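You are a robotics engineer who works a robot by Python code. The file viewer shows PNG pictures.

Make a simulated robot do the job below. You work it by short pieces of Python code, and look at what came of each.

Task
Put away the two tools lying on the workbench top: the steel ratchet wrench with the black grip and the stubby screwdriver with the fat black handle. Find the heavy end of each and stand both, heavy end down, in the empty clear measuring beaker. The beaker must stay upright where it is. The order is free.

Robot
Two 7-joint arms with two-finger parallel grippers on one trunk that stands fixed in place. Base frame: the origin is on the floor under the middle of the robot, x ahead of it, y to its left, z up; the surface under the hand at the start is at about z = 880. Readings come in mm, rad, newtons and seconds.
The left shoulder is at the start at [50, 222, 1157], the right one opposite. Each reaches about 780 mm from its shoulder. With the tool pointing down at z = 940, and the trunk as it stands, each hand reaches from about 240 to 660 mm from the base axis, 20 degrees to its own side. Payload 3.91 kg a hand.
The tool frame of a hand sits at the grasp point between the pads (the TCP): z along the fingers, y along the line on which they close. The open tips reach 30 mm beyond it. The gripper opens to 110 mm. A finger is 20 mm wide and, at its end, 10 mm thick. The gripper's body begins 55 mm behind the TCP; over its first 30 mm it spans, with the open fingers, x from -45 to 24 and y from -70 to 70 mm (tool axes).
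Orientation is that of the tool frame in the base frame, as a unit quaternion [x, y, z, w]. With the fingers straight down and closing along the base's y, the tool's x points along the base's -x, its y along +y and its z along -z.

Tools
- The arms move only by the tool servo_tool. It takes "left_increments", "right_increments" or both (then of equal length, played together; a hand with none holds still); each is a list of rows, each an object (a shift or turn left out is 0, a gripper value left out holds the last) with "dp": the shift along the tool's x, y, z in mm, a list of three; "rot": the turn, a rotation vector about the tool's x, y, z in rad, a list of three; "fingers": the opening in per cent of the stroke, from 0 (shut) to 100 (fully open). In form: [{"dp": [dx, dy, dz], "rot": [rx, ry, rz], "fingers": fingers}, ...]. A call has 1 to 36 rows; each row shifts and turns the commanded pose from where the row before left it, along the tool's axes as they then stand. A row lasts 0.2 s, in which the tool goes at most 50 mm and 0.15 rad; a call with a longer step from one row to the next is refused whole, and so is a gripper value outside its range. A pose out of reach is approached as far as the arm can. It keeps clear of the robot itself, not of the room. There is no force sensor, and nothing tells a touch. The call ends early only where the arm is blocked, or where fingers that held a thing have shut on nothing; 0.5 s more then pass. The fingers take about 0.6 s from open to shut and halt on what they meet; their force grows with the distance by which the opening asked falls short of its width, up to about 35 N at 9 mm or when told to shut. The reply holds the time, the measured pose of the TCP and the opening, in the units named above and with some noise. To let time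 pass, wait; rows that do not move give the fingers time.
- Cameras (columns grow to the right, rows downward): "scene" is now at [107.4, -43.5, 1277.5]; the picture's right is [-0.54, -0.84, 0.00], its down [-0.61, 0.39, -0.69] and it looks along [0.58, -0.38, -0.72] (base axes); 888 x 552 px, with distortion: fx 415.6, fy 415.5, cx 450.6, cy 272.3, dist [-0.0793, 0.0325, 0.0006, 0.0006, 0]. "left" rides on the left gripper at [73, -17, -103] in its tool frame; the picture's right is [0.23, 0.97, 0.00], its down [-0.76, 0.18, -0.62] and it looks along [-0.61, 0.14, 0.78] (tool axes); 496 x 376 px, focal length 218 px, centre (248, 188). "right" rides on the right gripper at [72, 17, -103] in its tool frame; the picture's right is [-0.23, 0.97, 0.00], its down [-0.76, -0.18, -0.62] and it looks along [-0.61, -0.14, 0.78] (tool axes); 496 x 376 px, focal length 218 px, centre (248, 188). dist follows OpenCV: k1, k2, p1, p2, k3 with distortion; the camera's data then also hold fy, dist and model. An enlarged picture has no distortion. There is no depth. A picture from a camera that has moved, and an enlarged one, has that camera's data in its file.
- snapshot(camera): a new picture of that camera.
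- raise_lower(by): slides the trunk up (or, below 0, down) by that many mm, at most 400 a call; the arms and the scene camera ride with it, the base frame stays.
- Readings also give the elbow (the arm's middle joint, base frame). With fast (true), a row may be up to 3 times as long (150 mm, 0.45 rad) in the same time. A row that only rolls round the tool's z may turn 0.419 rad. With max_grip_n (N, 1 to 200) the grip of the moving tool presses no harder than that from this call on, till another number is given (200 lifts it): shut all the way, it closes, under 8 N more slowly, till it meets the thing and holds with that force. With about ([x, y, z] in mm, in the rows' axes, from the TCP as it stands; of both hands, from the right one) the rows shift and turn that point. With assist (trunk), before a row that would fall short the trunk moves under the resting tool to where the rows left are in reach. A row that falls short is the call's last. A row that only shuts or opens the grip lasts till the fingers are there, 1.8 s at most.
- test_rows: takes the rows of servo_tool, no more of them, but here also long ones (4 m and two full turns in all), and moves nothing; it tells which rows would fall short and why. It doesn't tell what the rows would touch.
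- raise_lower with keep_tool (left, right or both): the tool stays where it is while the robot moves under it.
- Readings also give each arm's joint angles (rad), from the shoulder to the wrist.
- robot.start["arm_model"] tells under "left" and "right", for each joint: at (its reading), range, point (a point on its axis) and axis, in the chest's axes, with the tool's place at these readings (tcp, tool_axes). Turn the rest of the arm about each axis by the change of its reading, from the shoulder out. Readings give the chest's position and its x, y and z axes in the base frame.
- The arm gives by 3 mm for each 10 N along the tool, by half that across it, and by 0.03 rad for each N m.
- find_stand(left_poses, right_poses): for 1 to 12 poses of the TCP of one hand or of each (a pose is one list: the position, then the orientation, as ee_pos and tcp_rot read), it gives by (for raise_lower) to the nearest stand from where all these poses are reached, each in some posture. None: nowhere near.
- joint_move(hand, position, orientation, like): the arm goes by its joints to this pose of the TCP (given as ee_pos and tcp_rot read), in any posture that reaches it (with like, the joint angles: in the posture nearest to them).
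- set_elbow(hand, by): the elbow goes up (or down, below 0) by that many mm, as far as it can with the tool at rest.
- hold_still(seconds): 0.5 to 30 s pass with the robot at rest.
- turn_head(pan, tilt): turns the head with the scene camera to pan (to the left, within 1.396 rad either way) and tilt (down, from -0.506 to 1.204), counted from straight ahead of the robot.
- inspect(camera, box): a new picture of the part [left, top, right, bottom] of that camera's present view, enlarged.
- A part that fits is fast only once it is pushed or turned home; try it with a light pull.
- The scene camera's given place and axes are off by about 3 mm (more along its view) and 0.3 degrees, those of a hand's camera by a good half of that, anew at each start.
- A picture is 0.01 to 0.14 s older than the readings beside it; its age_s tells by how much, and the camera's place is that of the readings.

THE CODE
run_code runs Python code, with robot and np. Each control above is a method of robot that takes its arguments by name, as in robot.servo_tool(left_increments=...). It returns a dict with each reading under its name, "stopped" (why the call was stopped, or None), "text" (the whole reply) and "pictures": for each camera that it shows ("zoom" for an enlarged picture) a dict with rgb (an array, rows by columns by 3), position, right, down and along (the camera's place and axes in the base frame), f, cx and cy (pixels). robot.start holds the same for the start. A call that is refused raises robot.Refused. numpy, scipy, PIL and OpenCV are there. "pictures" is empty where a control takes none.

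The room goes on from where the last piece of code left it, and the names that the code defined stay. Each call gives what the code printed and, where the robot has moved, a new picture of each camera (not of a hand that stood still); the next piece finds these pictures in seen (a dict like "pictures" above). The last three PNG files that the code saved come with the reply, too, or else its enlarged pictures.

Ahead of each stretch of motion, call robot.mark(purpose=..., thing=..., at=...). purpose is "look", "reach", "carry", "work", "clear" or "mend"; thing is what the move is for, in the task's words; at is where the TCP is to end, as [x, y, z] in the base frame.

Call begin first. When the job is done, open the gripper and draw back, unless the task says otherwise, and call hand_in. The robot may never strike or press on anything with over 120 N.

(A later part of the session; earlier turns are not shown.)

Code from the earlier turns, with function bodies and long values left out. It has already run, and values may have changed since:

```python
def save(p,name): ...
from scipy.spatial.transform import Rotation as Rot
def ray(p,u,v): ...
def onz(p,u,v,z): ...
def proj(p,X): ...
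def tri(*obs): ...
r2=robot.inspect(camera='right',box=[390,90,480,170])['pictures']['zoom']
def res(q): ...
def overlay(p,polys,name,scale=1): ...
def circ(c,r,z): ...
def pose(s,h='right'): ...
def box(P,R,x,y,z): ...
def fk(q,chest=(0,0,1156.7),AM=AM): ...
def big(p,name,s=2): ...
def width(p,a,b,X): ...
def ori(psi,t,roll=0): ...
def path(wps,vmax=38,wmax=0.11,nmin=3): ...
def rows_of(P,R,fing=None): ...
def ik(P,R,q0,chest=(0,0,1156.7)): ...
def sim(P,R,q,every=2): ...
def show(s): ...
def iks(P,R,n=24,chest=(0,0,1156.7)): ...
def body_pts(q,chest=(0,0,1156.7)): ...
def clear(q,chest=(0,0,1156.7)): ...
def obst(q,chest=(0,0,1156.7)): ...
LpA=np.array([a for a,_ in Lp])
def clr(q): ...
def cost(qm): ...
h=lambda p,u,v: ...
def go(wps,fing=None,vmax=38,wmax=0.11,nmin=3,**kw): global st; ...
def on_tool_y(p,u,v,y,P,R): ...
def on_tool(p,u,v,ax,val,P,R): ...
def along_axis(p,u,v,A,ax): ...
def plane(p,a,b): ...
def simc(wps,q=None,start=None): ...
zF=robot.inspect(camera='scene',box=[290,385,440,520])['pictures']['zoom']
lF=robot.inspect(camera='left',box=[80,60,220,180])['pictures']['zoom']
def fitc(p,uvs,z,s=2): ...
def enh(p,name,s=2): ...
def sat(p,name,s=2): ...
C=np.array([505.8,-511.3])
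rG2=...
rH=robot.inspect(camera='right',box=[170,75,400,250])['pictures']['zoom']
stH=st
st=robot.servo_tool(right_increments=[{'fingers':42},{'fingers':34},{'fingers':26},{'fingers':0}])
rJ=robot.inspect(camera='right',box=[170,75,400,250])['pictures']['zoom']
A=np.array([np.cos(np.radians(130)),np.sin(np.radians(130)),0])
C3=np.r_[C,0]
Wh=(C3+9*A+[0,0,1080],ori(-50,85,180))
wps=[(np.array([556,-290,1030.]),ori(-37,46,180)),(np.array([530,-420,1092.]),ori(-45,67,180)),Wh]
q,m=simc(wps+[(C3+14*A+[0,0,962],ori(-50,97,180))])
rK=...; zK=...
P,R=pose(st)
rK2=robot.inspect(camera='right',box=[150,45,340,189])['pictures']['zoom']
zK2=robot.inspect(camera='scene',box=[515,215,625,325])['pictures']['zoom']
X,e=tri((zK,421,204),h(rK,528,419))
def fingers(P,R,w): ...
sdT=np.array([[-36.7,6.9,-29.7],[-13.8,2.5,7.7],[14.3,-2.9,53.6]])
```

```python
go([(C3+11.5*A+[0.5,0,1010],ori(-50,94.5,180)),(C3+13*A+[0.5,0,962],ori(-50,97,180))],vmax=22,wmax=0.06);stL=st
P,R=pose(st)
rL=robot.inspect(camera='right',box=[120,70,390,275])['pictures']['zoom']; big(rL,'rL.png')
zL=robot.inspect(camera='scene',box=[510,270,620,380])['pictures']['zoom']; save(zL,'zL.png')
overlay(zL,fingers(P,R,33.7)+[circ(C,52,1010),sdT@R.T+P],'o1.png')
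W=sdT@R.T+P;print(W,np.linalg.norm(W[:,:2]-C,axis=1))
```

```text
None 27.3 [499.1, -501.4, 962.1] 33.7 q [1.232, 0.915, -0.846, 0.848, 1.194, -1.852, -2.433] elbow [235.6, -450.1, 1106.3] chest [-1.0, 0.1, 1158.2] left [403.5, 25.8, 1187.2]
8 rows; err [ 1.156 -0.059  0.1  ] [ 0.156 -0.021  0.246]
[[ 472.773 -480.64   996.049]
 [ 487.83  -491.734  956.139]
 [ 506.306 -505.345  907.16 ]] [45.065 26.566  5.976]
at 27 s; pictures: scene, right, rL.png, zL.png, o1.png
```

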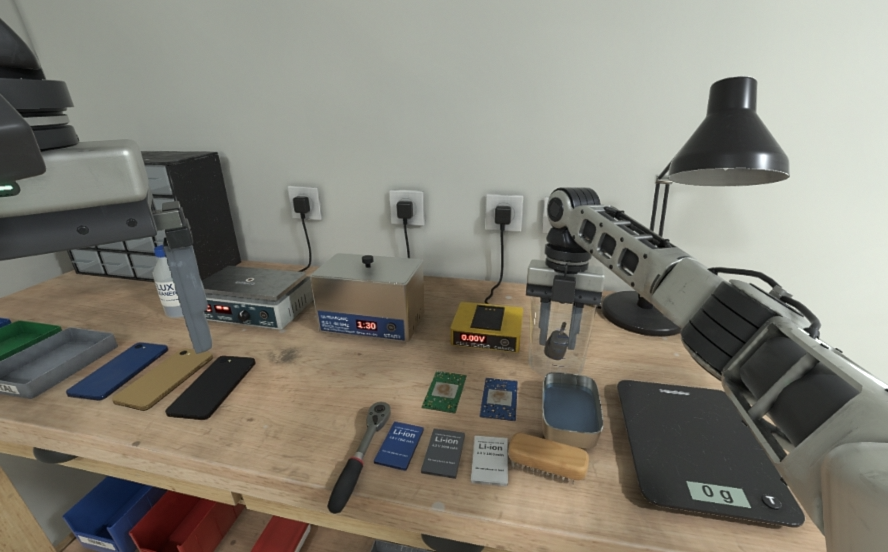

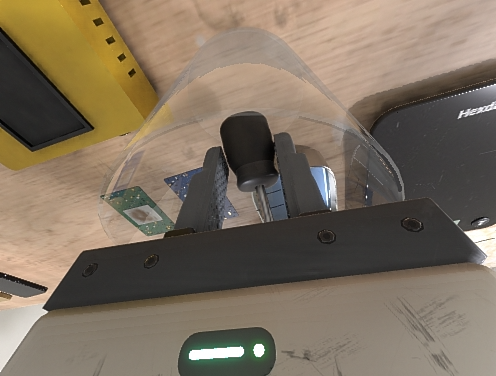

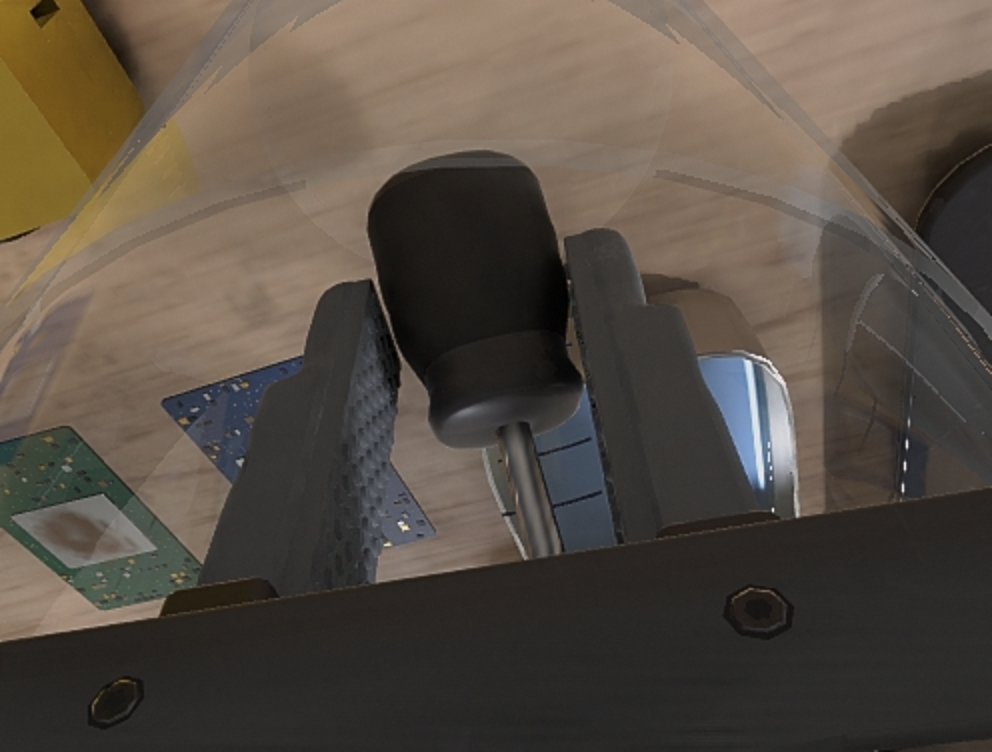

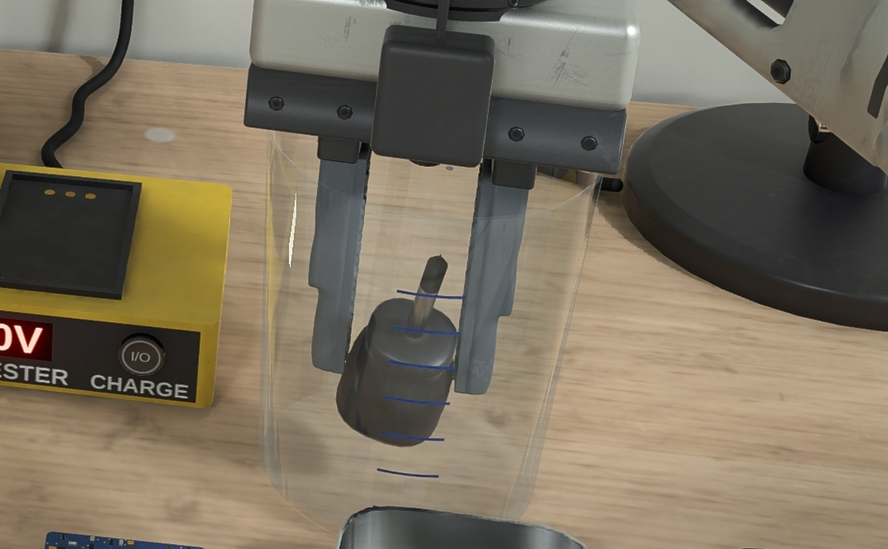

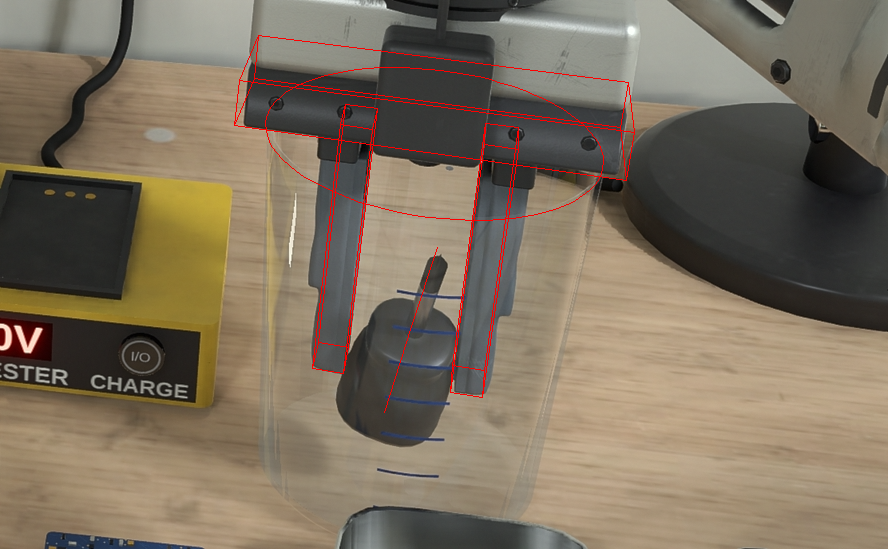

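```python
robot.mark(purpose='clear',thing='the stubby screwdriver in the measuring beaker',at=[505,-505,1070])
st=robot.servo_tool(right_increments=[{'fingers':27},{'fingers':30},{'fingers':33},{'fingers':36.5}]);show(st);stM=st
rM=robot.inspect(camera='right',box=[120,70,390,275])['pictures']['zoom']; big(rM,'rM.png')
zM=robot.inspect(camera='scene',box=[510,275,620,385])['pictures']['zoom']; save(zM,'zM.png')
```

```text
None 28.6 [499.2, -501.3, 962.0] 39.6 q [1.232, 0.915, -0.846, 0.848, 1.194, -1.85, -2.433] elbow [235.6, -450.1, 1106.3] chest [-1.1, 0.2, 1158.2] left [403.4, 25.9, 1187.2]
at 29 s; pictures: scene, right, rM.png, zM.png
```

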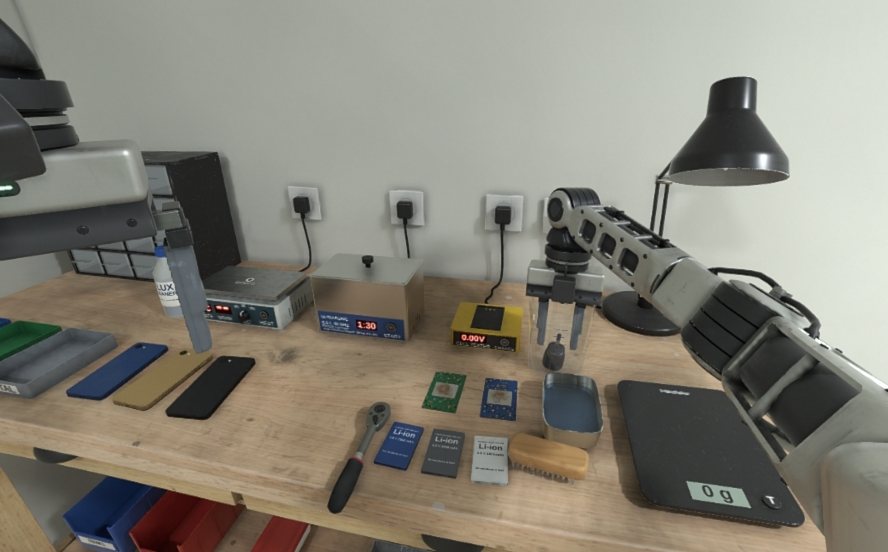

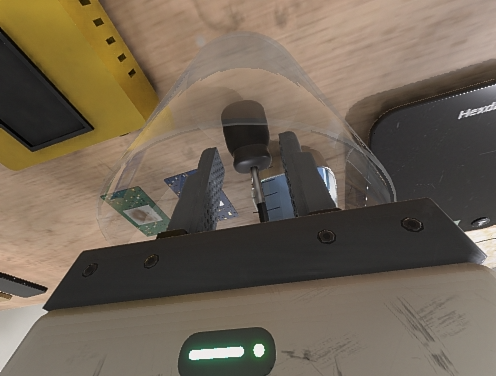

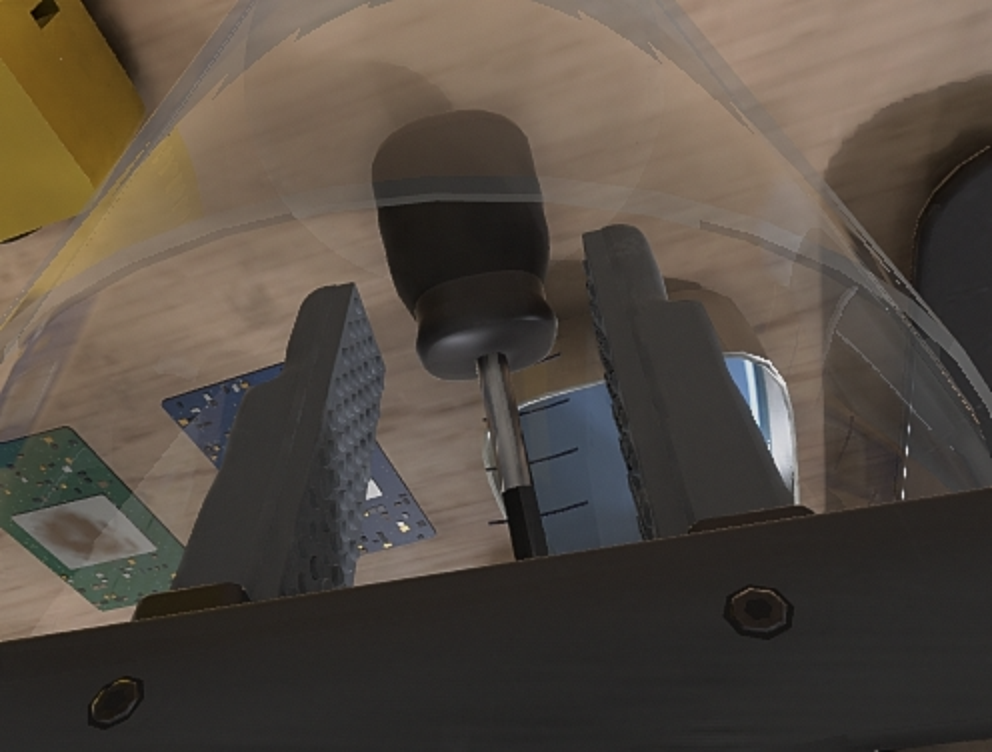

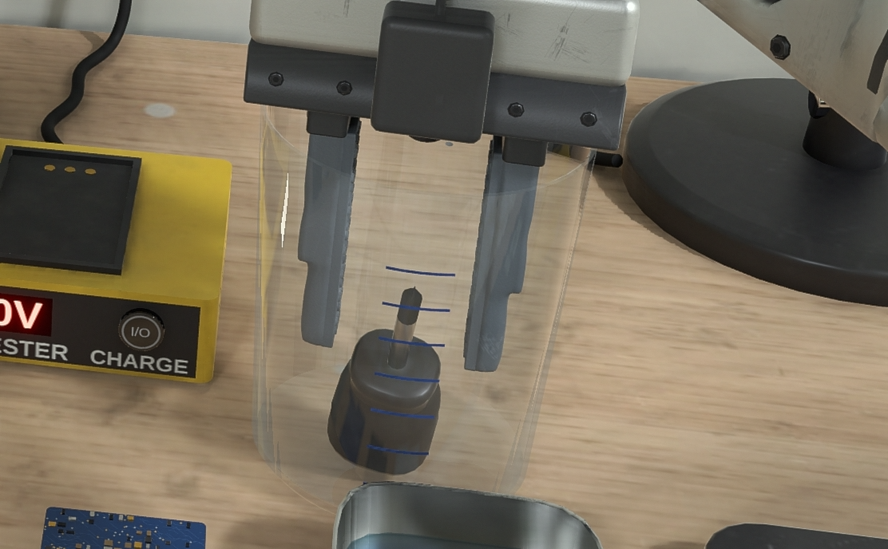

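```python
P,R=pose(st)
b,e=tri((zM,398,361),h(rM,491,362));k,e2=tri((zM,408,320),h(rM,517,492));print(b,e,k,e2,'lean',np.degrees(np.arccos((k-b)[2]/np.linalg.norm(k-b))))
print('beaker shift',tri((zM,420,272),h(rM,540,514))[0]-tri((zL,431,295),h(rL,553,503))[0])
print(R.T@(rM['position']-P),R.T@(rL['position']-P))
# ratchet profile
head=np.array([547.5,-209.5,898.]);end=np.array([438,-100.5,890.])
for p,uvs in [(zF,[(296,488),(310,440),(335,380),(362,325),(385,291),(350,500),(380,455),(405,402),(428,350),(442,313),(322,514),(520,64)]),]:
    for uv in uvs:
        X=onz(p,*uv,892 if uv[1]>200 else 902)-end;print(uv,round((X[0]-X[1])*.7071,1),round((X[0]+X[1])*.7071,1))
for uv in [(333,66),(300,82),(263,110),(205,165),(147,222),(384,97),(355,135),(316,170),(255,217),(200,262),(372,70)]:
    X=onz(r2,*uv,892)-end;print('r2',uv,round((X[0]-X[1])*.7071,1),round((X[0]+X[1])*.7071,1))
for uv in [(573,82),(530,103),(485,135),(440,178),(410,208),(620,135),(590,170),(545,210),(500,245),(463,268),(607,98),(183,437)]:
    X=onz(*h(lF,*uv),892 if uv[0]>300 else 902)-end;print('lF',uv,round((X[0]-X[1])*.7071,1),round((X[0]+X[1])*.7071,1))
qG=np.array(stH['right_joint angles'])
for psi in (-45,-40):
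    for t in (15,25,35):
        Rr=ori(psi,t,180);q,e=ik(np.array([475,-137.5,892.5])-30*Rr[:,2],Rr,qG+[0.2,0,-0.2,0,0.3,0,0]);print(psi,t,q.round(2),round(e,1),fk(q)[2][3].round())
```

```text
[ 486.642 -487.992  935.491] [0.2810717197661287, 0.2810717197662745] [ 477.481 -479.194  959.268] [0.1666810363790507, 0.16668103637909892] lean 28.1102359357637
beaker shift [ 0.895  3.457 -0.035]
[  72.351   17.488 -104.97 ] [  72.327   17.488 -105.169]
(296, 488) 4.6 6.2
(310, 440) 19.0 9.4
(335, 380) 38.8 11.5
(362, 325) 58.5 12.3
(385, 291) 72.0 10.9
(350, 500) 4.5 -10.1
(380, 455) 18.9 -12.3
(405, 402) 36.2 -12.1
(428, 350) 54.4 -11.4
(442, 313) 67.9 -10.2
(322, 514) -0.9 -4.5
(520, 64) 168.7 1.4
r2 (333, 66) 9.5 -4.8
r2 (300, 82) 17.1 -8.4
r2 (263, 110) 27.6 -9.4
r2 (205, 165) 46.9 -7.7
r2 (147, 222) 67.9 -5.3
r2 (384, 97) 6.3 17.5
r2 (355, 135) 17.1 22.1
r2 (316, 170) 29.5 23.4
r2 (255, 217) 48.5 22.7
r2 (200, 262) 67.2 23.0
r2 (372, 70) 4.0 6.1
lF (573, 82) 6.5 -9.0
lF (530, 103) 19.8 -11.4
lF (485, 135) 36.0 -12.2
lF (440, 178) 54.8 -11.1
lF (410, 208) 68.0 -10.1
lF (620, 135) 5.1 6.9
lF (590, 170) 18.4 9.0
lF (545, 210) 36.5 10.0
lF (500, 245) 54.3 10.0
lF (463, 268) 68.1 8.9
lF (607, 98) 1.6 -1.5
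lF (183, 437) 172.3 -1.1
-45 15 [ 0.53  0.15 -1.13  1.7  -0.83 -2.01 -1.69] 0.1 [ 208. -248.  905.]
-45 25 [ 1.51  0.14 -2.09  1.77  0.72 -2.01 -0.64] 0.2 [ 346. -248. 1128.]
-45 35 [ 1.39  0.28 -1.84  1.82  0.64 -2.01 -0.82] 0.2 [ 335. -287. 1099.]
-40 15 [ 0.59  0.23 -1.23  1.77 -0.72 -2.01 -1.64] 0.1 [ 219. -272.  916.]
-40 25 [ 1.47  0.2  -2.06  1.84  0.6  -2.01 -0.71] 0.2 [ 343. -265. 1118.]
-40 35 [ 1.32  0.34 -1.78  1.89  0.51 -2.01 -0.94] 0.1 [ 327. -303. 1081.]
at 29 s; pictures: none, as the robot has not moved
```

```python
C=np.array([506.7,-507.8]);C3=np.r_[C,0]
P0,R0=pose(st)
LpA0=LpA.copy();LpA=LpA0+[0,130,0]
for psi,t in [(-43,25),(-41,28),(-38,25)]:
    Rr=ori(psi,t,180);tipsR=np.array([474.5,-137.5,892.5]);Pr=tipsR-30*Rr[:,2]
    wps=[(P0+[3,-3,45],ori(-50,94,180)),(P0+[4,3,100],ori(-50,86,180)),(np.array([510,-400,1070.]),ori(-42,62,180)),(np.array([490,-240,1005.]),ori(-38,38,180)),(Pr+[-6,6,36],Rr)]
    P,R=path([pose(st)]+wps);P2,R2=path([wps[-1],(Pr,Rr)])
    print(psi,t,len(P),robot.test_rows(right_increments=rows_of(P,R)+rows_of(P2,R2))['text'])
    if psi==-43: simc(wps+[(Pr,Rr)])
```

```text
-43 25 19 every row is in reach
0 [ 499. -501.  962.] [ 1.24  0.91 -0.85  0.84  1.19 -1.85 -2.43] 0.0 [421.  59. -14.  46.]
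1 [ 500. -503.  976.] [ 1.26  0.91 -0.85  0.85  1.18 -1.87 -2.43] 0.0 [420.  53. -14.  60.]
2 [ 502. -504. 1003.] [ 1.32  0.92 -0.85  0.87  1.16 -1.91 -2.42] 0.0 [419.  45. -14.  87.]
3 [ 503. -502. 1044.] [ 1.38  0.94 -0.85  0.96  1.13 -1.95 -2.38] 0.0 [420.  46.  -2. 128.]
4 [ 504. -496. 1063.] [ 1.38  0.98 -0.84  1.1   1.11 -1.95 -2.31] 0.0 [422.  54.  17. 147.]
5 [ 505. -480. 1066.] [ 1.34  1.01 -0.84  1.26  1.09 -1.91 -2.23] 0.0 [425.  67.  21. 151.]
6 [ 507. -456. 1068.] [ 1.3   1.03 -0.84  1.42  1.06 -1.88 -2.15] 0.0 [427.  84.  23. 153.]
7 [ 509. -428. 1070.] [ 1.28  1.03 -0.85  1.56  1.01 -1.86 -2.07] 0.0 [409. 103.  25. 155.]
8 [ 510. -400. 1070.] [ 1.26  1.02 -0.87  1.69  0.96 -1.84 -2.  ] 0.0 [372. 118.  35. 157.]
9 [ 509. -371. 1065.] [ 1.23  1.   -0.9   1.81  0.88 -1.84 -1.92] 0.0 [336. 128.  51. 153.]
10 [ 506. -339. 1053.] [ 1.2   0.97 -0.94  1.92  0.78 -1.84 -1.82] 0.0 [299. 133.  75. 142.]
11 [ 501. -304. 1037.] [ 1.17  0.91 -1.01  2.    0.65 -1.86 -1.72] 0.0 [266. 142. 105. 127.]
12 [ 495. -270. 1020.] [ 1.14  0.83 -1.09  2.06  0.51 -1.91 -1.62] 0.0 [226. 155. 138. 111.]
13 [ 490. -237. 1004.] [ 1.12  0.73 -1.19  2.07  0.37 -1.98 -1.54] 0.0 [192. 174. 166.  96.]
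14 [ 480. -200.  991.] [ 1.36  0.63 -1.55  2.06  0.45 -2.01 -1.24] 0.1 [158. 163. 164.  85.]
15 [ 466. -161.  978.] [ 1.59  0.43 -1.89  2.01  0.66 -2.01 -0.9 ] 0.1 [131. 192. 198.  73.]
16 [ 455. -128.  963.] [ 1.66  0.23 -2.04  1.94  0.8  -2.01 -0.7 ] 0.0 [122. 243. 236.  59.]
17 [ 449. -113.  944.] [ 1.64  0.14 -2.1   1.88  0.83 -2.01 -0.61] 0.0 [132. 272. 250.  40.]
18 [ 451. -115.  920.] [ 1.59  0.12 -2.14  1.83  0.8  -1.98 -0.6 ] 0.0 [150. 277. 245.  17.]
19 [ 455. -119.  905.] [ 1.57  0.12 -2.16  1.8   0.77 -1.95 -0.59] 0.0 [163. 278. 241.   2.]
-41 28 19 every row is in reach
-38 25 19 every row is in reach
at 29 s; pictures: scene
```

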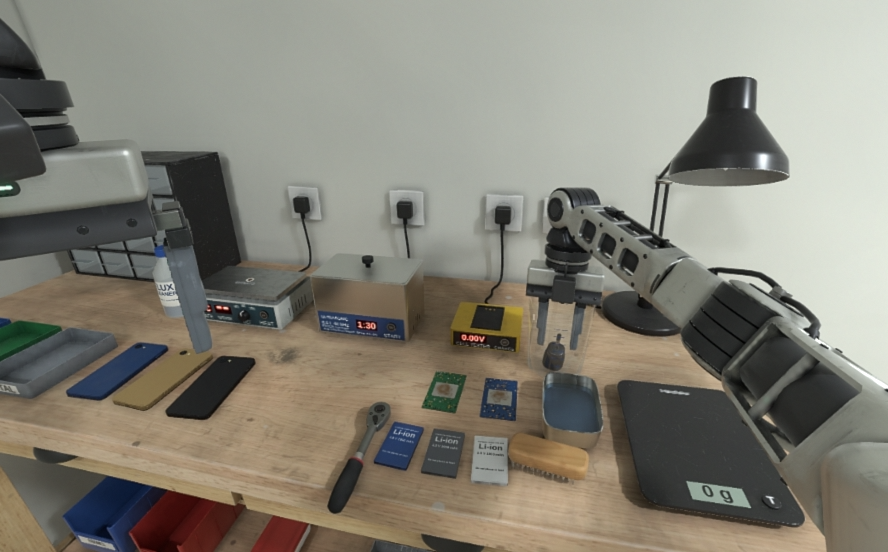

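```python
Rr=ori(-43,23,180);tipsR=np.array([474.5,-137.5,892.5]);Pr=tipsR-30*Rr[:,2]
Wo=(P0+[5,0,110],ori(-50,87,180))
Pa,Ra=path([pose(st),(P0+[4,-2.5,45],ori(-50,94.5,180)),Wo],vmax=30)
Pb,Rb=path([Wo,(np.array([510,-400,1072.]),ori(-42,62,180)),(np.array([490,-240,1005.]),ori(-38,37,180)),(Pr+[-6,6,36],Rr)])
ra=rows_of(Pa,Ra);rb=rows_of(Pb,Rb)
for r_ in rb[5:]: r_['fingers']=44
n=len(rb);w=np.minimum(np.minimum(np.arange(1,n+1),np.arange(n,0,-1)),3).astype(float);w/=w.sum()
lb=[{'dp':[0,float(130*a),0]} for a in w]
t=robot.test_rows(right_increments=ra+rb,left_increments=[{'dp':[0,0,0]}]*len(ra)+lb)['text'];print(t)
if t.strip()=='every row is in reach':
    robot.mark(purpose='clear',thing='the stubby screwdriver in the measuring beaker',at=[float(a) for a in Wo[0].round()])
    st=robot.servo_tool(right_increments=ra);show(st);stN=st
    rN=robot.inspect(camera='right',box=[150,45,340,189])['pictures']['zoom']; big(rN,'rN.png')
    if st['stopped'] is None and st['right_ee_pos'][2]>1065:
        robot.mark(purpose='reach',thing='the steel ratchet wrench, by its black grip',at=[float(a) for a in Pr.round()])
        st=robot.servo_tool(right_increments=rb,left_increments=lb);show(st);stO=st;print(Pb[-1])
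        rO=robot.inspect(camera='right',box=[150,55,370,240])['pictures']['zoom']; big(rO,'rO.png')
        zO=robot.inspect(camera='scene',box=[510,275,620,385])['pictures']['zoom']; save(zO,'zO.png')
```

```text
every row is in reach
None 30.3 [503.2, -501.6, 1074.1] 39.6 q [1.436, 0.937, -0.845, 0.983, 1.082, -1.99, -2.377] elbow [237.5, -452.8, 1144.7] chest [-1.1, 0.2, 1158.2] left [403.4, 25.8, 1187.2]
None 33.7 [446.4, -113.5, 940.9] 48.1 q [1.655, 0.101, -2.147, 1.869, 0.845, -2.009, -0.571] elbow [347.7, -236.8, 1170.6] chest [-0.1, 0.5, 1156.7] left [404.0, 155.4, 1187.4]
[ 448.304 -112.667  940.222]
at 34 s; pictures: scene, right, left, rN.png, rO.png, zO.png
```

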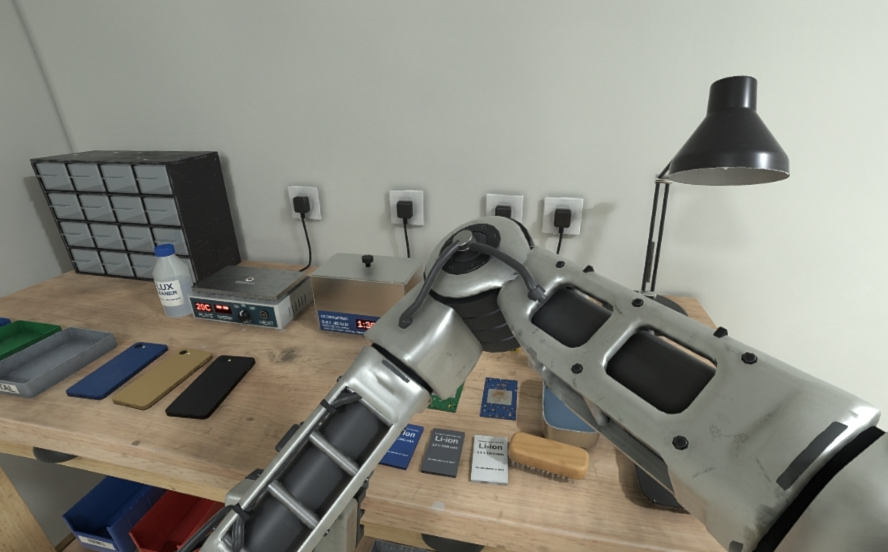

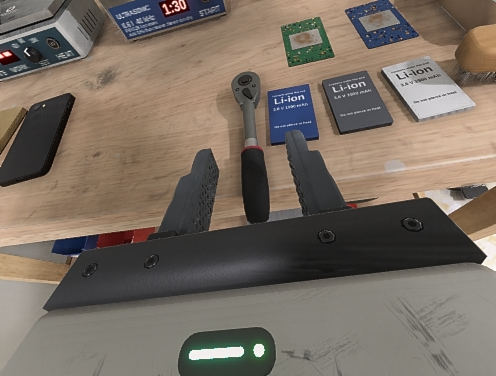

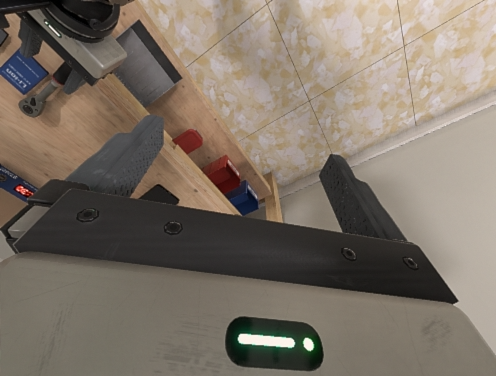

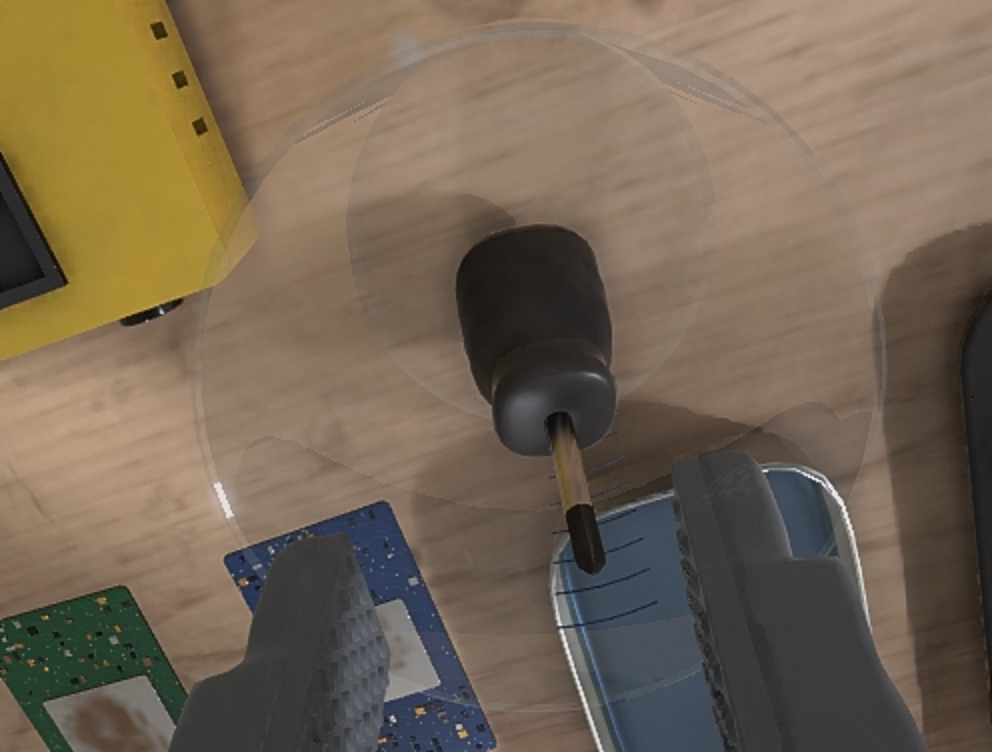

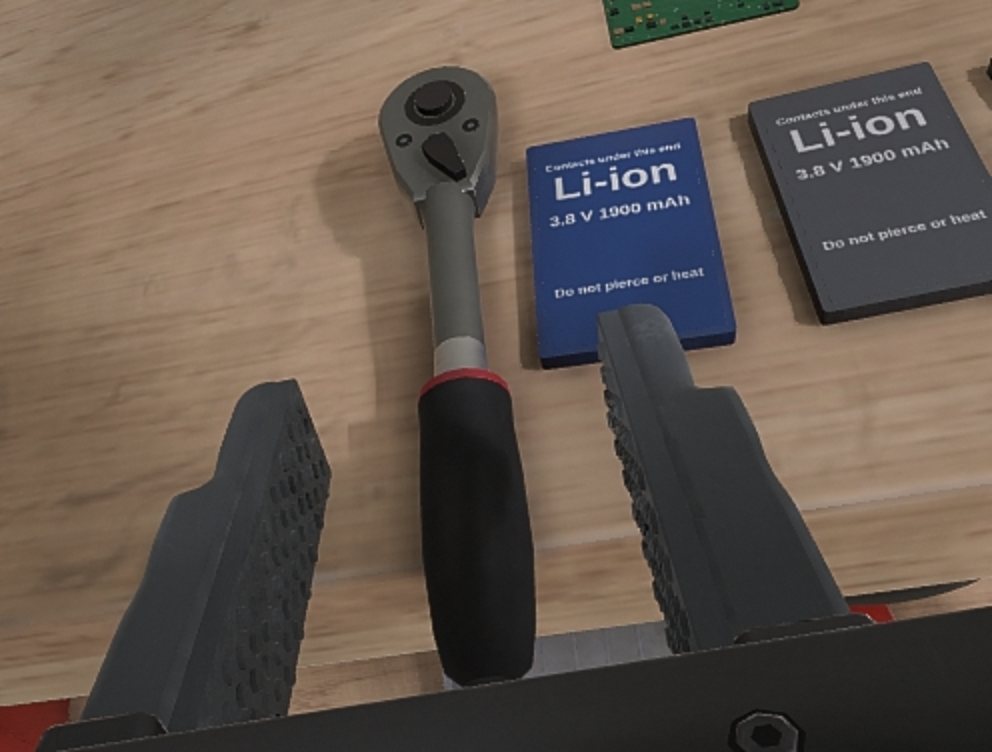

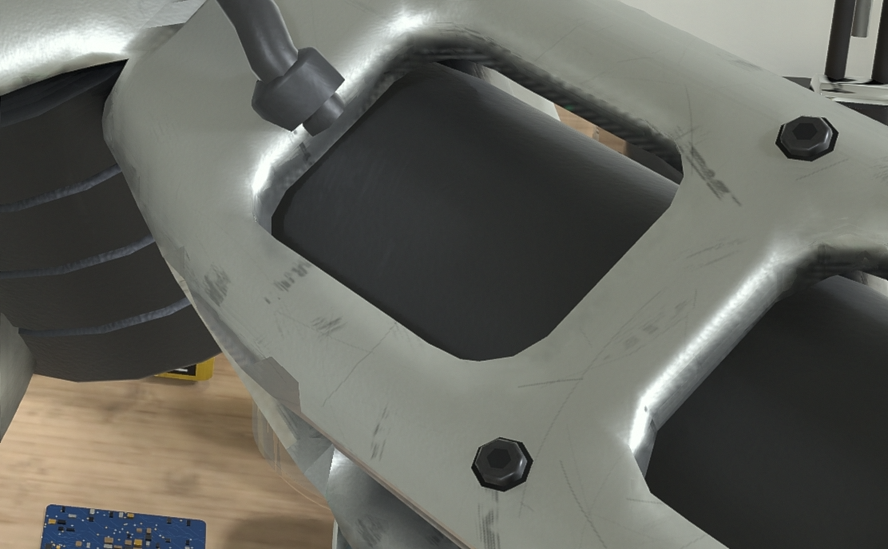

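```python
P,R=pose(st)
a=on_tool(*h(rO,297,380),0,10,P,R);b=on_tool(*h(rO,598,315),0,10,P,R);print('finger corners',a,b,R.T@(rO['position']-P))
corr=-R[:,1]*(a[1]+b[1])/2
for l,r_,z in [((445,668),(532,665),890),((430,610),(536,605),891),((422,545),(533,540),891.5),((419,470),(523,465),892.5),((419,402),(510,396),893.5),((427,230),(476,228),896),((379,120),(496,105),903)]:
    X1=onz(*h(rO,*l),z)+corr;X2=onz(*h(rO,*r_),z)+corr;M=(X1+X2)/2;print(M,round(np.linalg.norm(X1-X2),1),round(((M-end)@[1,-1,0])*.7071,1),round(((M-end)@[1,1,0])*.7071,1))
print('button',tri(h(rO,433,96),h(rH,800,168)),tri(h(rO,433,96),h(rG2,891,204)))
print('screw',tri(h(rO,404,140),h(rH,730,241)),tri(h(rO,471,125),h(rH,864,243)))
print('head end',onz(*h(rH,803,102),903))
head=np.array([546.5,-209.5,897.])
def ladder(ang,P=Pr,R=Rr):
    Q=Rot.from_rotvec(-R[:,1]*np.radians(ang)).as_matrix()
    return head+Q@(P-head),Q@R
for ang in (20,40,60): print(ladder(ang)[0],ladder(ang)[1][:,2])
def hold(headpos,Rw): return np.array(headpos,float)-Rw@(Rr.T@(head-Pr)),Rw
A=np.array([-0.7071,0.7071,0])
lad=[ladder(a) for a in (15,30,45,58)]
car=[hold([548,-250,950],ori(-43,82,180)),hold([545,-380,1030],ori(-44,84,180)),hold(C3-12*A+[0,0,1050],ori(-45,85,180))]
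ins=[hold(C3-25*A+[0,0,903],ori(-45,92,180))]
q,m=simc([(Pr,Rr)]+lad+car+ins);print(m)
def coarse(wps): 
    return rows_of([w[0] for w in wps],[w[1] for w in wps])
print(robot.test_rows(right_increments=coarse([pose(st),(Pr,Rr)]+lad+car+ins))['text'])
```

```text
finger corners [ 10.    -24.223  28.227] [10.    25.75  28.505] [  73.211   15.934 -103.467]
[ 445.422 -105.234  890.002] 16.8 8.6 1.9
[ 453.86  -113.602  891.002] 21.1 20.5 1.9
[ 463.944 -123.668  891.502] 22.9 34.7 2.0
[ 476.323 -136.107  892.502] 22.4 52.3 1.9
[ 488.646 -148.349  893.502] 20.4 69.6 2.0
[ 523.558 -184.022  896.002] 12.4 119.6 1.4
[ 548.349 -208.251  903.002] 30.9 154.2 1.8
button (array([ 549.176, -209.689,  906.286]), [0.4199137573954128, 0.41991375739545966]) (array([ 550.164, -211.603,  905.682]), [0.6569726012421622, 0.6569726012420057])
screw (array([ 547.58 , -195.899,  903.848]), [0.43238864079680595, 0.43238864079687195]) (array([ 535.541, -208.147,  903.6  ]), [0.4918307735702924, 0.49183077357040483])
head end [ 559.257 -221.077  903.   ]
[ 461.816 -125.672  948.036] [ 0.535 -0.499 -0.682]
[ 479.835 -142.475  985.694] [ 0.332 -0.31  -0.891]
[ 506.188 -167.049 1012.654] [ 0.089 -0.083 -0.993]
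0 [ 446. -114.  941.] [ 1.66  0.1  -2.15  1.87  0.85 -2.01 -0.57] 0.0 [140. 281. 259.  38.]
1 [ 450. -116.  922.] [ 1.62  0.09 -2.18  1.83  0.82 -1.98 -0.56] 0.0 [154. 285. 255.  19.]
2 [ 455. -119.  904.] [ 1.59  0.09 -2.21  1.79  0.79 -1.95 -0.55] 0.0 [165. 286. 251.   2.]
3 [ 457. -121.  915.] [ 1.62  0.14 -2.16  1.83  0.83 -1.9  -0.6 ] 0.0 [148. 269. 245.  11.]
4 [ 458. -122.  933.] [ 1.68  0.23 -2.07  1.88  0.91 -1.83 -0.67] 0.0 [121. 244. 239.  26.]
5 [ 461. -125.  946.] [ 1.71  0.31 -2.    1.9   0.99 -1.76 -0.76] 0.0 [106. 222. 234.  37.]
6 [ 466. -129.  959.] [ 1.73  0.37 -1.94  1.9   1.07 -1.71 -0.85] 0.0 [101. 204. 230.  48.]
7 [ 471. -134.  970.] [ 1.75  0.43 -1.88  1.88  1.15 -1.66 -0.94] 0.0 [105. 189. 228.  59.]
8 [ 477. -140.  981.] [ 1.76  0.48 -1.83  1.84  1.24 -1.63 -1.04] 0.0 [117. 176. 226.  68.]
9 [ 484. -146.  992.] [ 1.76  0.53 -1.78  1.78  1.33 -1.6  -1.15] 0.0 [137. 164. 224.  77.]
10 [ 493. -153.  999.] [ 1.75  0.57 -1.73  1.69  1.44 -1.58 -1.27] 0.0 [163. 157. 211.  84.]
11 [ 502. -161. 1007.] [ 1.74  0.58 -1.69  1.6   1.53 -1.58 -1.38] 0.0 [186. 152. 191.  91.]
12 [ 505. -175. 1026.] [ 1.76  0.62 -1.66  1.56  1.59 -1.61 -1.46] 0.0 [203. 146. 189. 110.]
13 [ 506. -201. 1059.] [ 1.82  0.67 -1.64  1.54  1.62 -1.67 -1.53] 0.0 [223. 137. 191. 143.]
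14 [ 506. -228. 1084.] [ 1.86  0.72 -1.62  1.52  1.64 -1.72 -1.6 ] 0.0 [248. 129. 180. 168.]
15 [ 507. -258. 1107.] [ 1.9   0.76 -1.61  1.48  1.66 -1.77 -1.68] 0.0 [278. 123. 172. 191.]
16 [ 507. -291. 1127.] [ 1.94  0.81 -1.6   1.41  1.67 -1.82 -1.78] 0.0 [305. 119. 157. 211.]
17 [ 507. -324. 1142.] [ 1.96  0.84 -1.6   1.34  1.66 -1.86 -1.88] 0.0 [336. 117. 142. 227.]
18 [ 505. -360. 1151.] [ 1.98  0.88 -1.6   1.28  1.65 -1.88 -1.98] 0.0 [369. 115. 127. 236.]
19 [ 497. -404. 1159.] [ 2.01  0.94 -1.61  1.22  1.62 -1.91 -2.09] 0.0 [409. 102. 118. 243.]
20 [ 486. -445. 1165.] [ 2.03  0.99 -1.62  1.16  1.58 -1.93 -2.21] 0.0 [416.  78. 119. 248.]
21 [ 480. -472. 1167.] [ 2.05  1.01 -1.62  1.1   1.56 -1.94 -2.29] 0.0 [418.  50. 122. 248.]
22 [ 480. -482. 1161.] [ 2.03  1.01 -1.63  1.06  1.56 -1.94 -2.33] 0.0 [418.  42. 115. 245.]
23 [ 483. -488. 1133.] [ 1.98  1.03 -1.64  1.05  1.58 -1.89 -2.35] 0.0 [419.  37.  87. 217.]
24 [ 488. -493. 1089.] [ 1.89  1.04 -1.65  1.04  1.61 -1.82 -2.37] 0.0 [421.  40.  43. 173.]
25 [ 495. -495. 1048.] [ 1.8   1.04 -1.67  1.01  1.63 -1.74 -2.39] 0.0 [421.  41.   2. 132.]
26 [ 499. -495. 1026.] [ 1.76  1.03 -1.67  0.98  1.64 -1.7  -2.4 ] 0.0 [421.  42. -14. 110.]
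[101.205  36.887 -14.      1.709]
every row is in reach
at 34 s; pictures: scene
```

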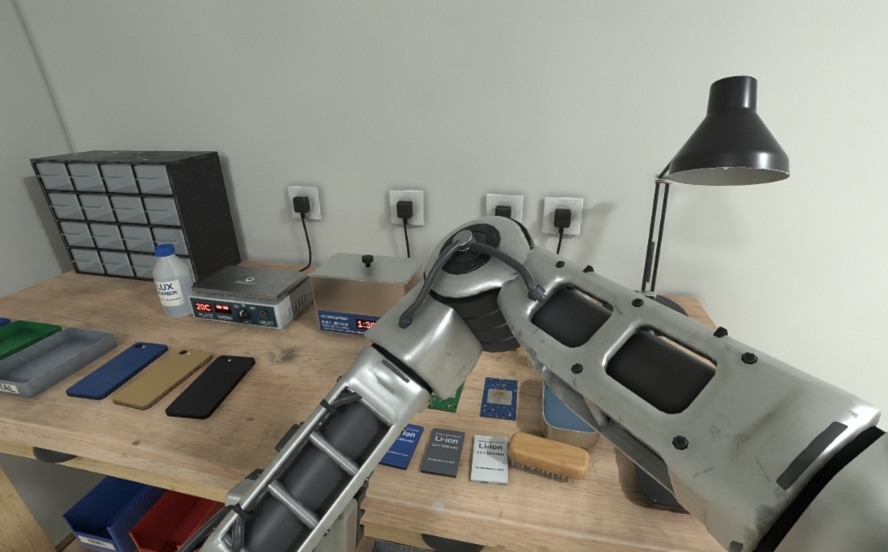

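```python
Rr=ori(-44,20,180);tipsR=np.array([477.6,-138.2,892.5]);Pr=tipsR-30*Rr[:,2]
robot.mark(purpose='reach',thing='the steel ratchet wrench, by its black grip',at=[float(a) for a in Pr.round()])
go([(Pr,Rr)],vmax=15,fing=(44,36))
P,R=pose(st);tp=P+30*R[:,2];print('tips',tp)
rP=robot.inspect(camera='right',box=[150,45,370,230])['pictures']['zoom']; big(rP,'rP.png')
if np.linalg.norm(tp-tipsR)<2.2 and tp[2]<893.8:
    st=robot.servo_tool(right_increments=[{'fingers':28},{'fingers':20},{'fingers':0}]);show(st)
    rQ=robot.inspect(camera='right',box=[150,45,370,230])['pictures']['zoom']; big(rQ,'rQ.png')
```

```text
None 35.1 [457.1, -119.8, 903.1] 40.9 q [1.6, 0.035, -2.265, 1.752, 0.822, -1.948, -0.515] elbow [347.0, -218.8, 1152.1] chest [0.2, -0.6, 1156.9] left [404.0, 155.0, 1187.7]
5 rows; err [-0.221 -1.183  0.339] [-0.073 -0.188 -0.241]
tips [ 477.328 -139.387  892.747]
None 36.5 [457.2, -119.9, 903.2] 20.2 q [1.6, 0.037, -2.265, 1.752, 0.822, -1.948, -0.515] elbow [346.5, -215.8, 1154.0] chest [0.2, -0.6, 1156.9] left [403.9, 154.9, 1187.8]
at 37 s; pictures: scene, right, rP.png, rQ.png
```

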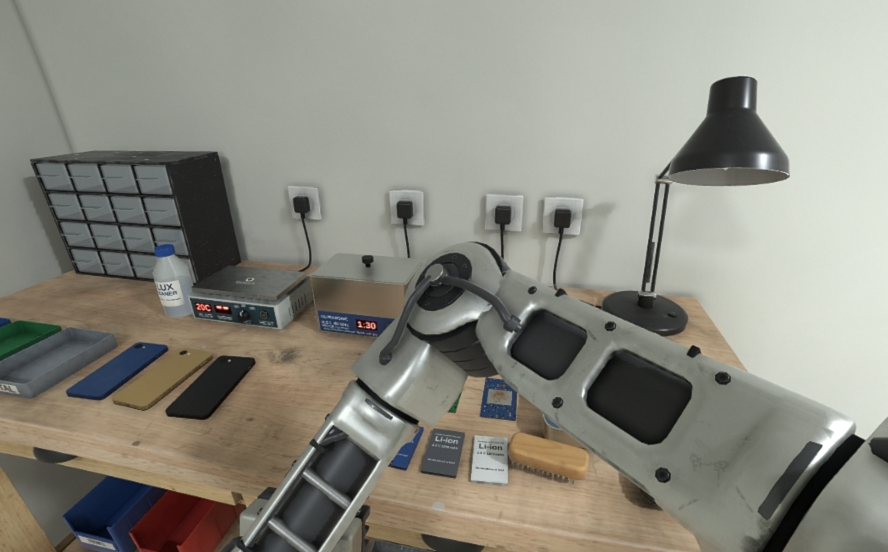

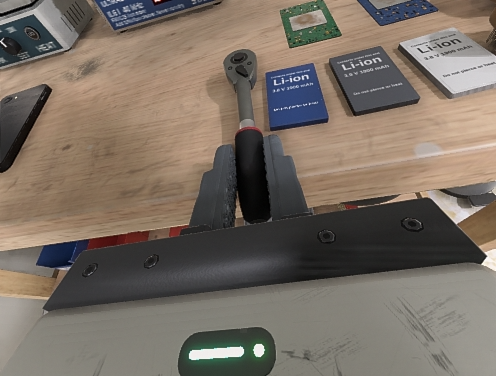

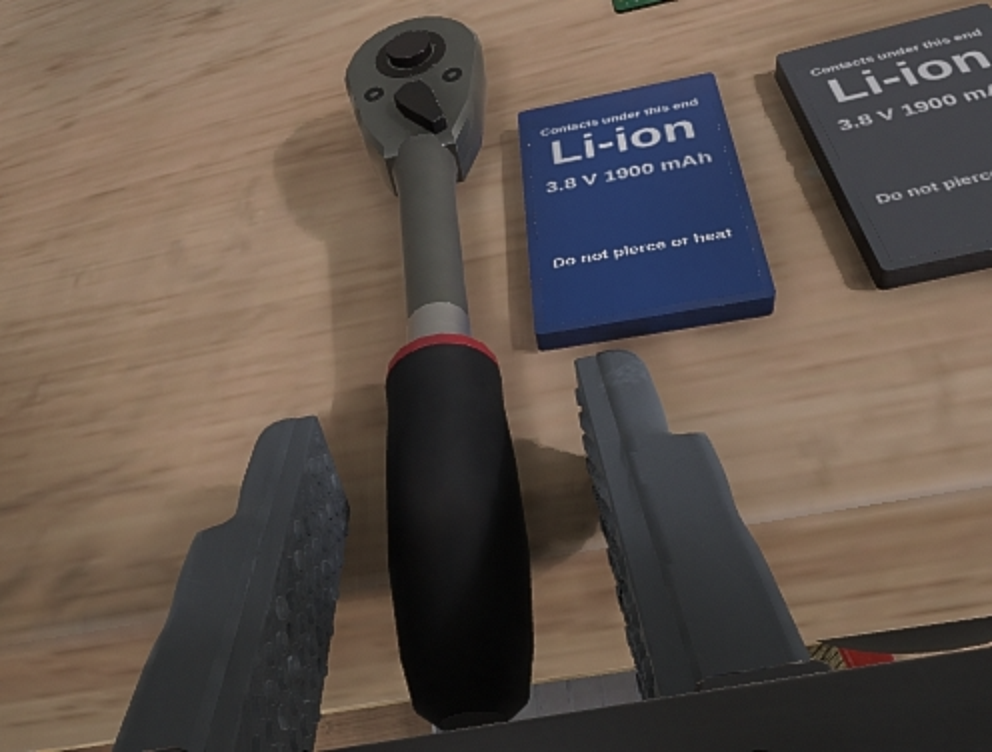

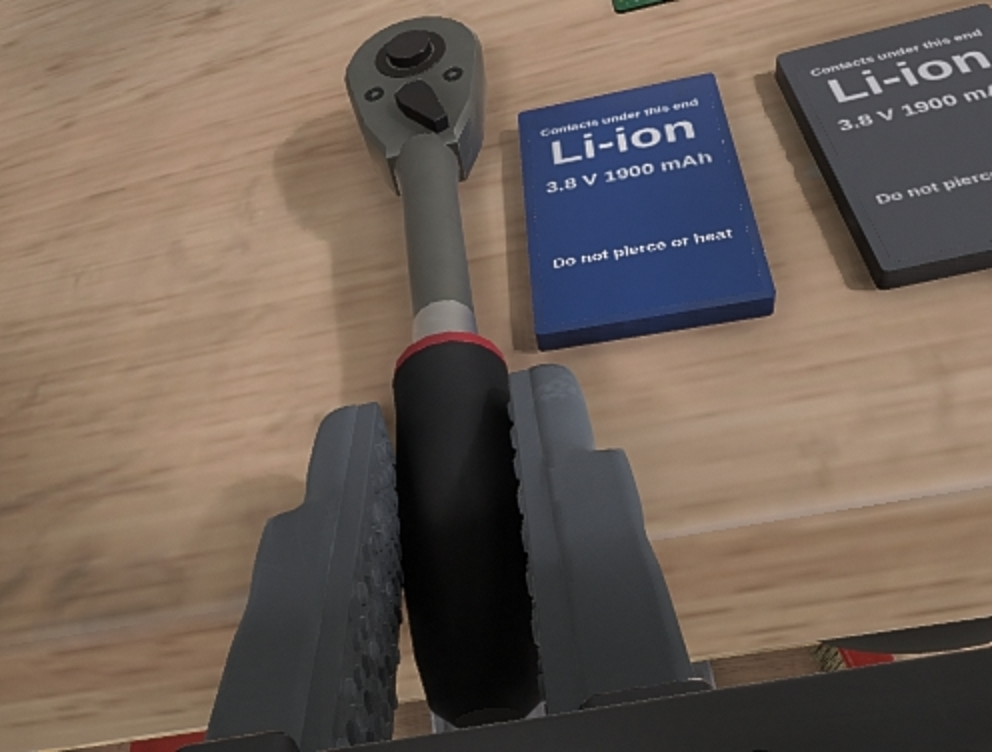

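```python
Pr,Rr=pose(st);head=np.array([548.5,-208.8,896.])
hT=Rr.T@(head-Pr);print(hT)
def ladder(ang,up=0):
    Q=Rot.from_rotvec(np.array([0.7071,0.7071,0])*np.radians(ang)).as_matrix()
    return head+[0,0,up]+Q@(Pr-head),Q@Rr
def hold(headpos,Rw): return np.array(headpos,float)-Rw@hT,Rw
wps=[ladder(12,1.5),ladder(25,2),ladder(38,2),ladder(50,2.5),ladder(62,5),ladder(68,22)]
q,m=simc(wps);print(m)
robot.mark(purpose='carry',thing='the steel ratchet wrench, head down into the measuring beaker',at=[497,-497,1025])
go(wps);stR=st
rR=robot.inspect(camera='right',box=[150,45,370,230])['pictures']['zoom']; big(rR,'rR.png')
zR=robot.inspect(camera='scene',box=[290,290,470,440])['pictures']['zoom']; save(zR,'zR.png')
zS=robot.inspect(camera='scene',box=[510,275,620,385])['pictures']['zoom']; save(zS,'zS.png')
```

```text
[ 37.388   1.267 122.03 ]
0 [ 457. -120.  903.] [ 1.6   0.04 -2.27  1.76  0.82 -1.95 -0.52] 0.0 [167. 300. 261.   1.]
1 [ 458. -120.  909.] [ 1.62  0.06 -2.24  1.78  0.84 -1.93 -0.53] 0.0 [160. 292. 261.   6.]
2 [ 459. -121.  920.] [ 1.66  0.12 -2.19  1.83  0.88 -1.88 -0.57] 0.0 [144. 276. 256.  16.]
3 [ 461. -123.  933.] [ 1.71  0.19 -2.12  1.87  0.93 -1.82 -0.63] 0.0 [123. 255. 251.  27.]
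4 [ 464. -126.  946.] [ 1.74  0.26 -2.06  1.89  0.99 -1.76 -0.7 ] 0.0 [108. 234. 246.  38.]
5 [ 468. -130.  958.] [ 1.77  0.33 -2.    1.89  1.06 -1.7  -0.79] 0.0 [101. 215. 242.  48.]
6 [ 473. -135.  970.] [ 1.79  0.4  -1.95  1.88  1.14 -1.65 -0.88] 0.0 [103. 197. 239.  58.]
7 [ 478. -141.  980.] [ 1.8   0.46 -1.9   1.85  1.22 -1.6  -0.98] 0.0 [114. 181. 236.  68.]
8 [ 485. -148.  990.] [ 1.81  0.51 -1.85  1.8   1.31 -1.57 -1.08] 0.0 [132. 169. 233.  76.]
9 [ 492. -155.  999.] [ 1.8   0.56 -1.8   1.74  1.4  -1.55 -1.19] 0.0 [155. 159. 221.  84.]
10 [ 500. -163. 1007.] [ 1.79  0.59 -1.76  1.66  1.5  -1.54 -1.31] 0.0 [178. 152. 202.  91.]
11 [ 508. -171. 1015.] [ 1.78  0.61 -1.72  1.57  1.59 -1.55 -1.42] 0.0 [201. 148. 184.  99.]
12 [ 515. -178. 1029.] [ 1.78  0.61 -1.68  1.48  1.67 -1.58 -1.51] 0.0 [219. 147. 176. 112.]
13 [ 518. -181. 1039.] [ 1.79  0.61 -1.67  1.43  1.71 -1.6  -1.55] 0.0 [229. 148. 174. 122.]
[101.101 147.35  174.484   1.442]
None 39.6 [517.3, -180.2, 1038.5] 20.2 q [1.796, 0.604, -1.679, 1.433, 1.717, -1.595, -1.548] elbow [298.3, -374.9, 1213.4] chest [0.3, -0.6, 1157.4] left [404.0, 154.9, 1187.7]
13 rows; err [-0.967  0.767 -0.339] [0.017 0.254 0.102]
at 40 s; pictures: scene, right, rR.png, zR.png, zS.png
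```

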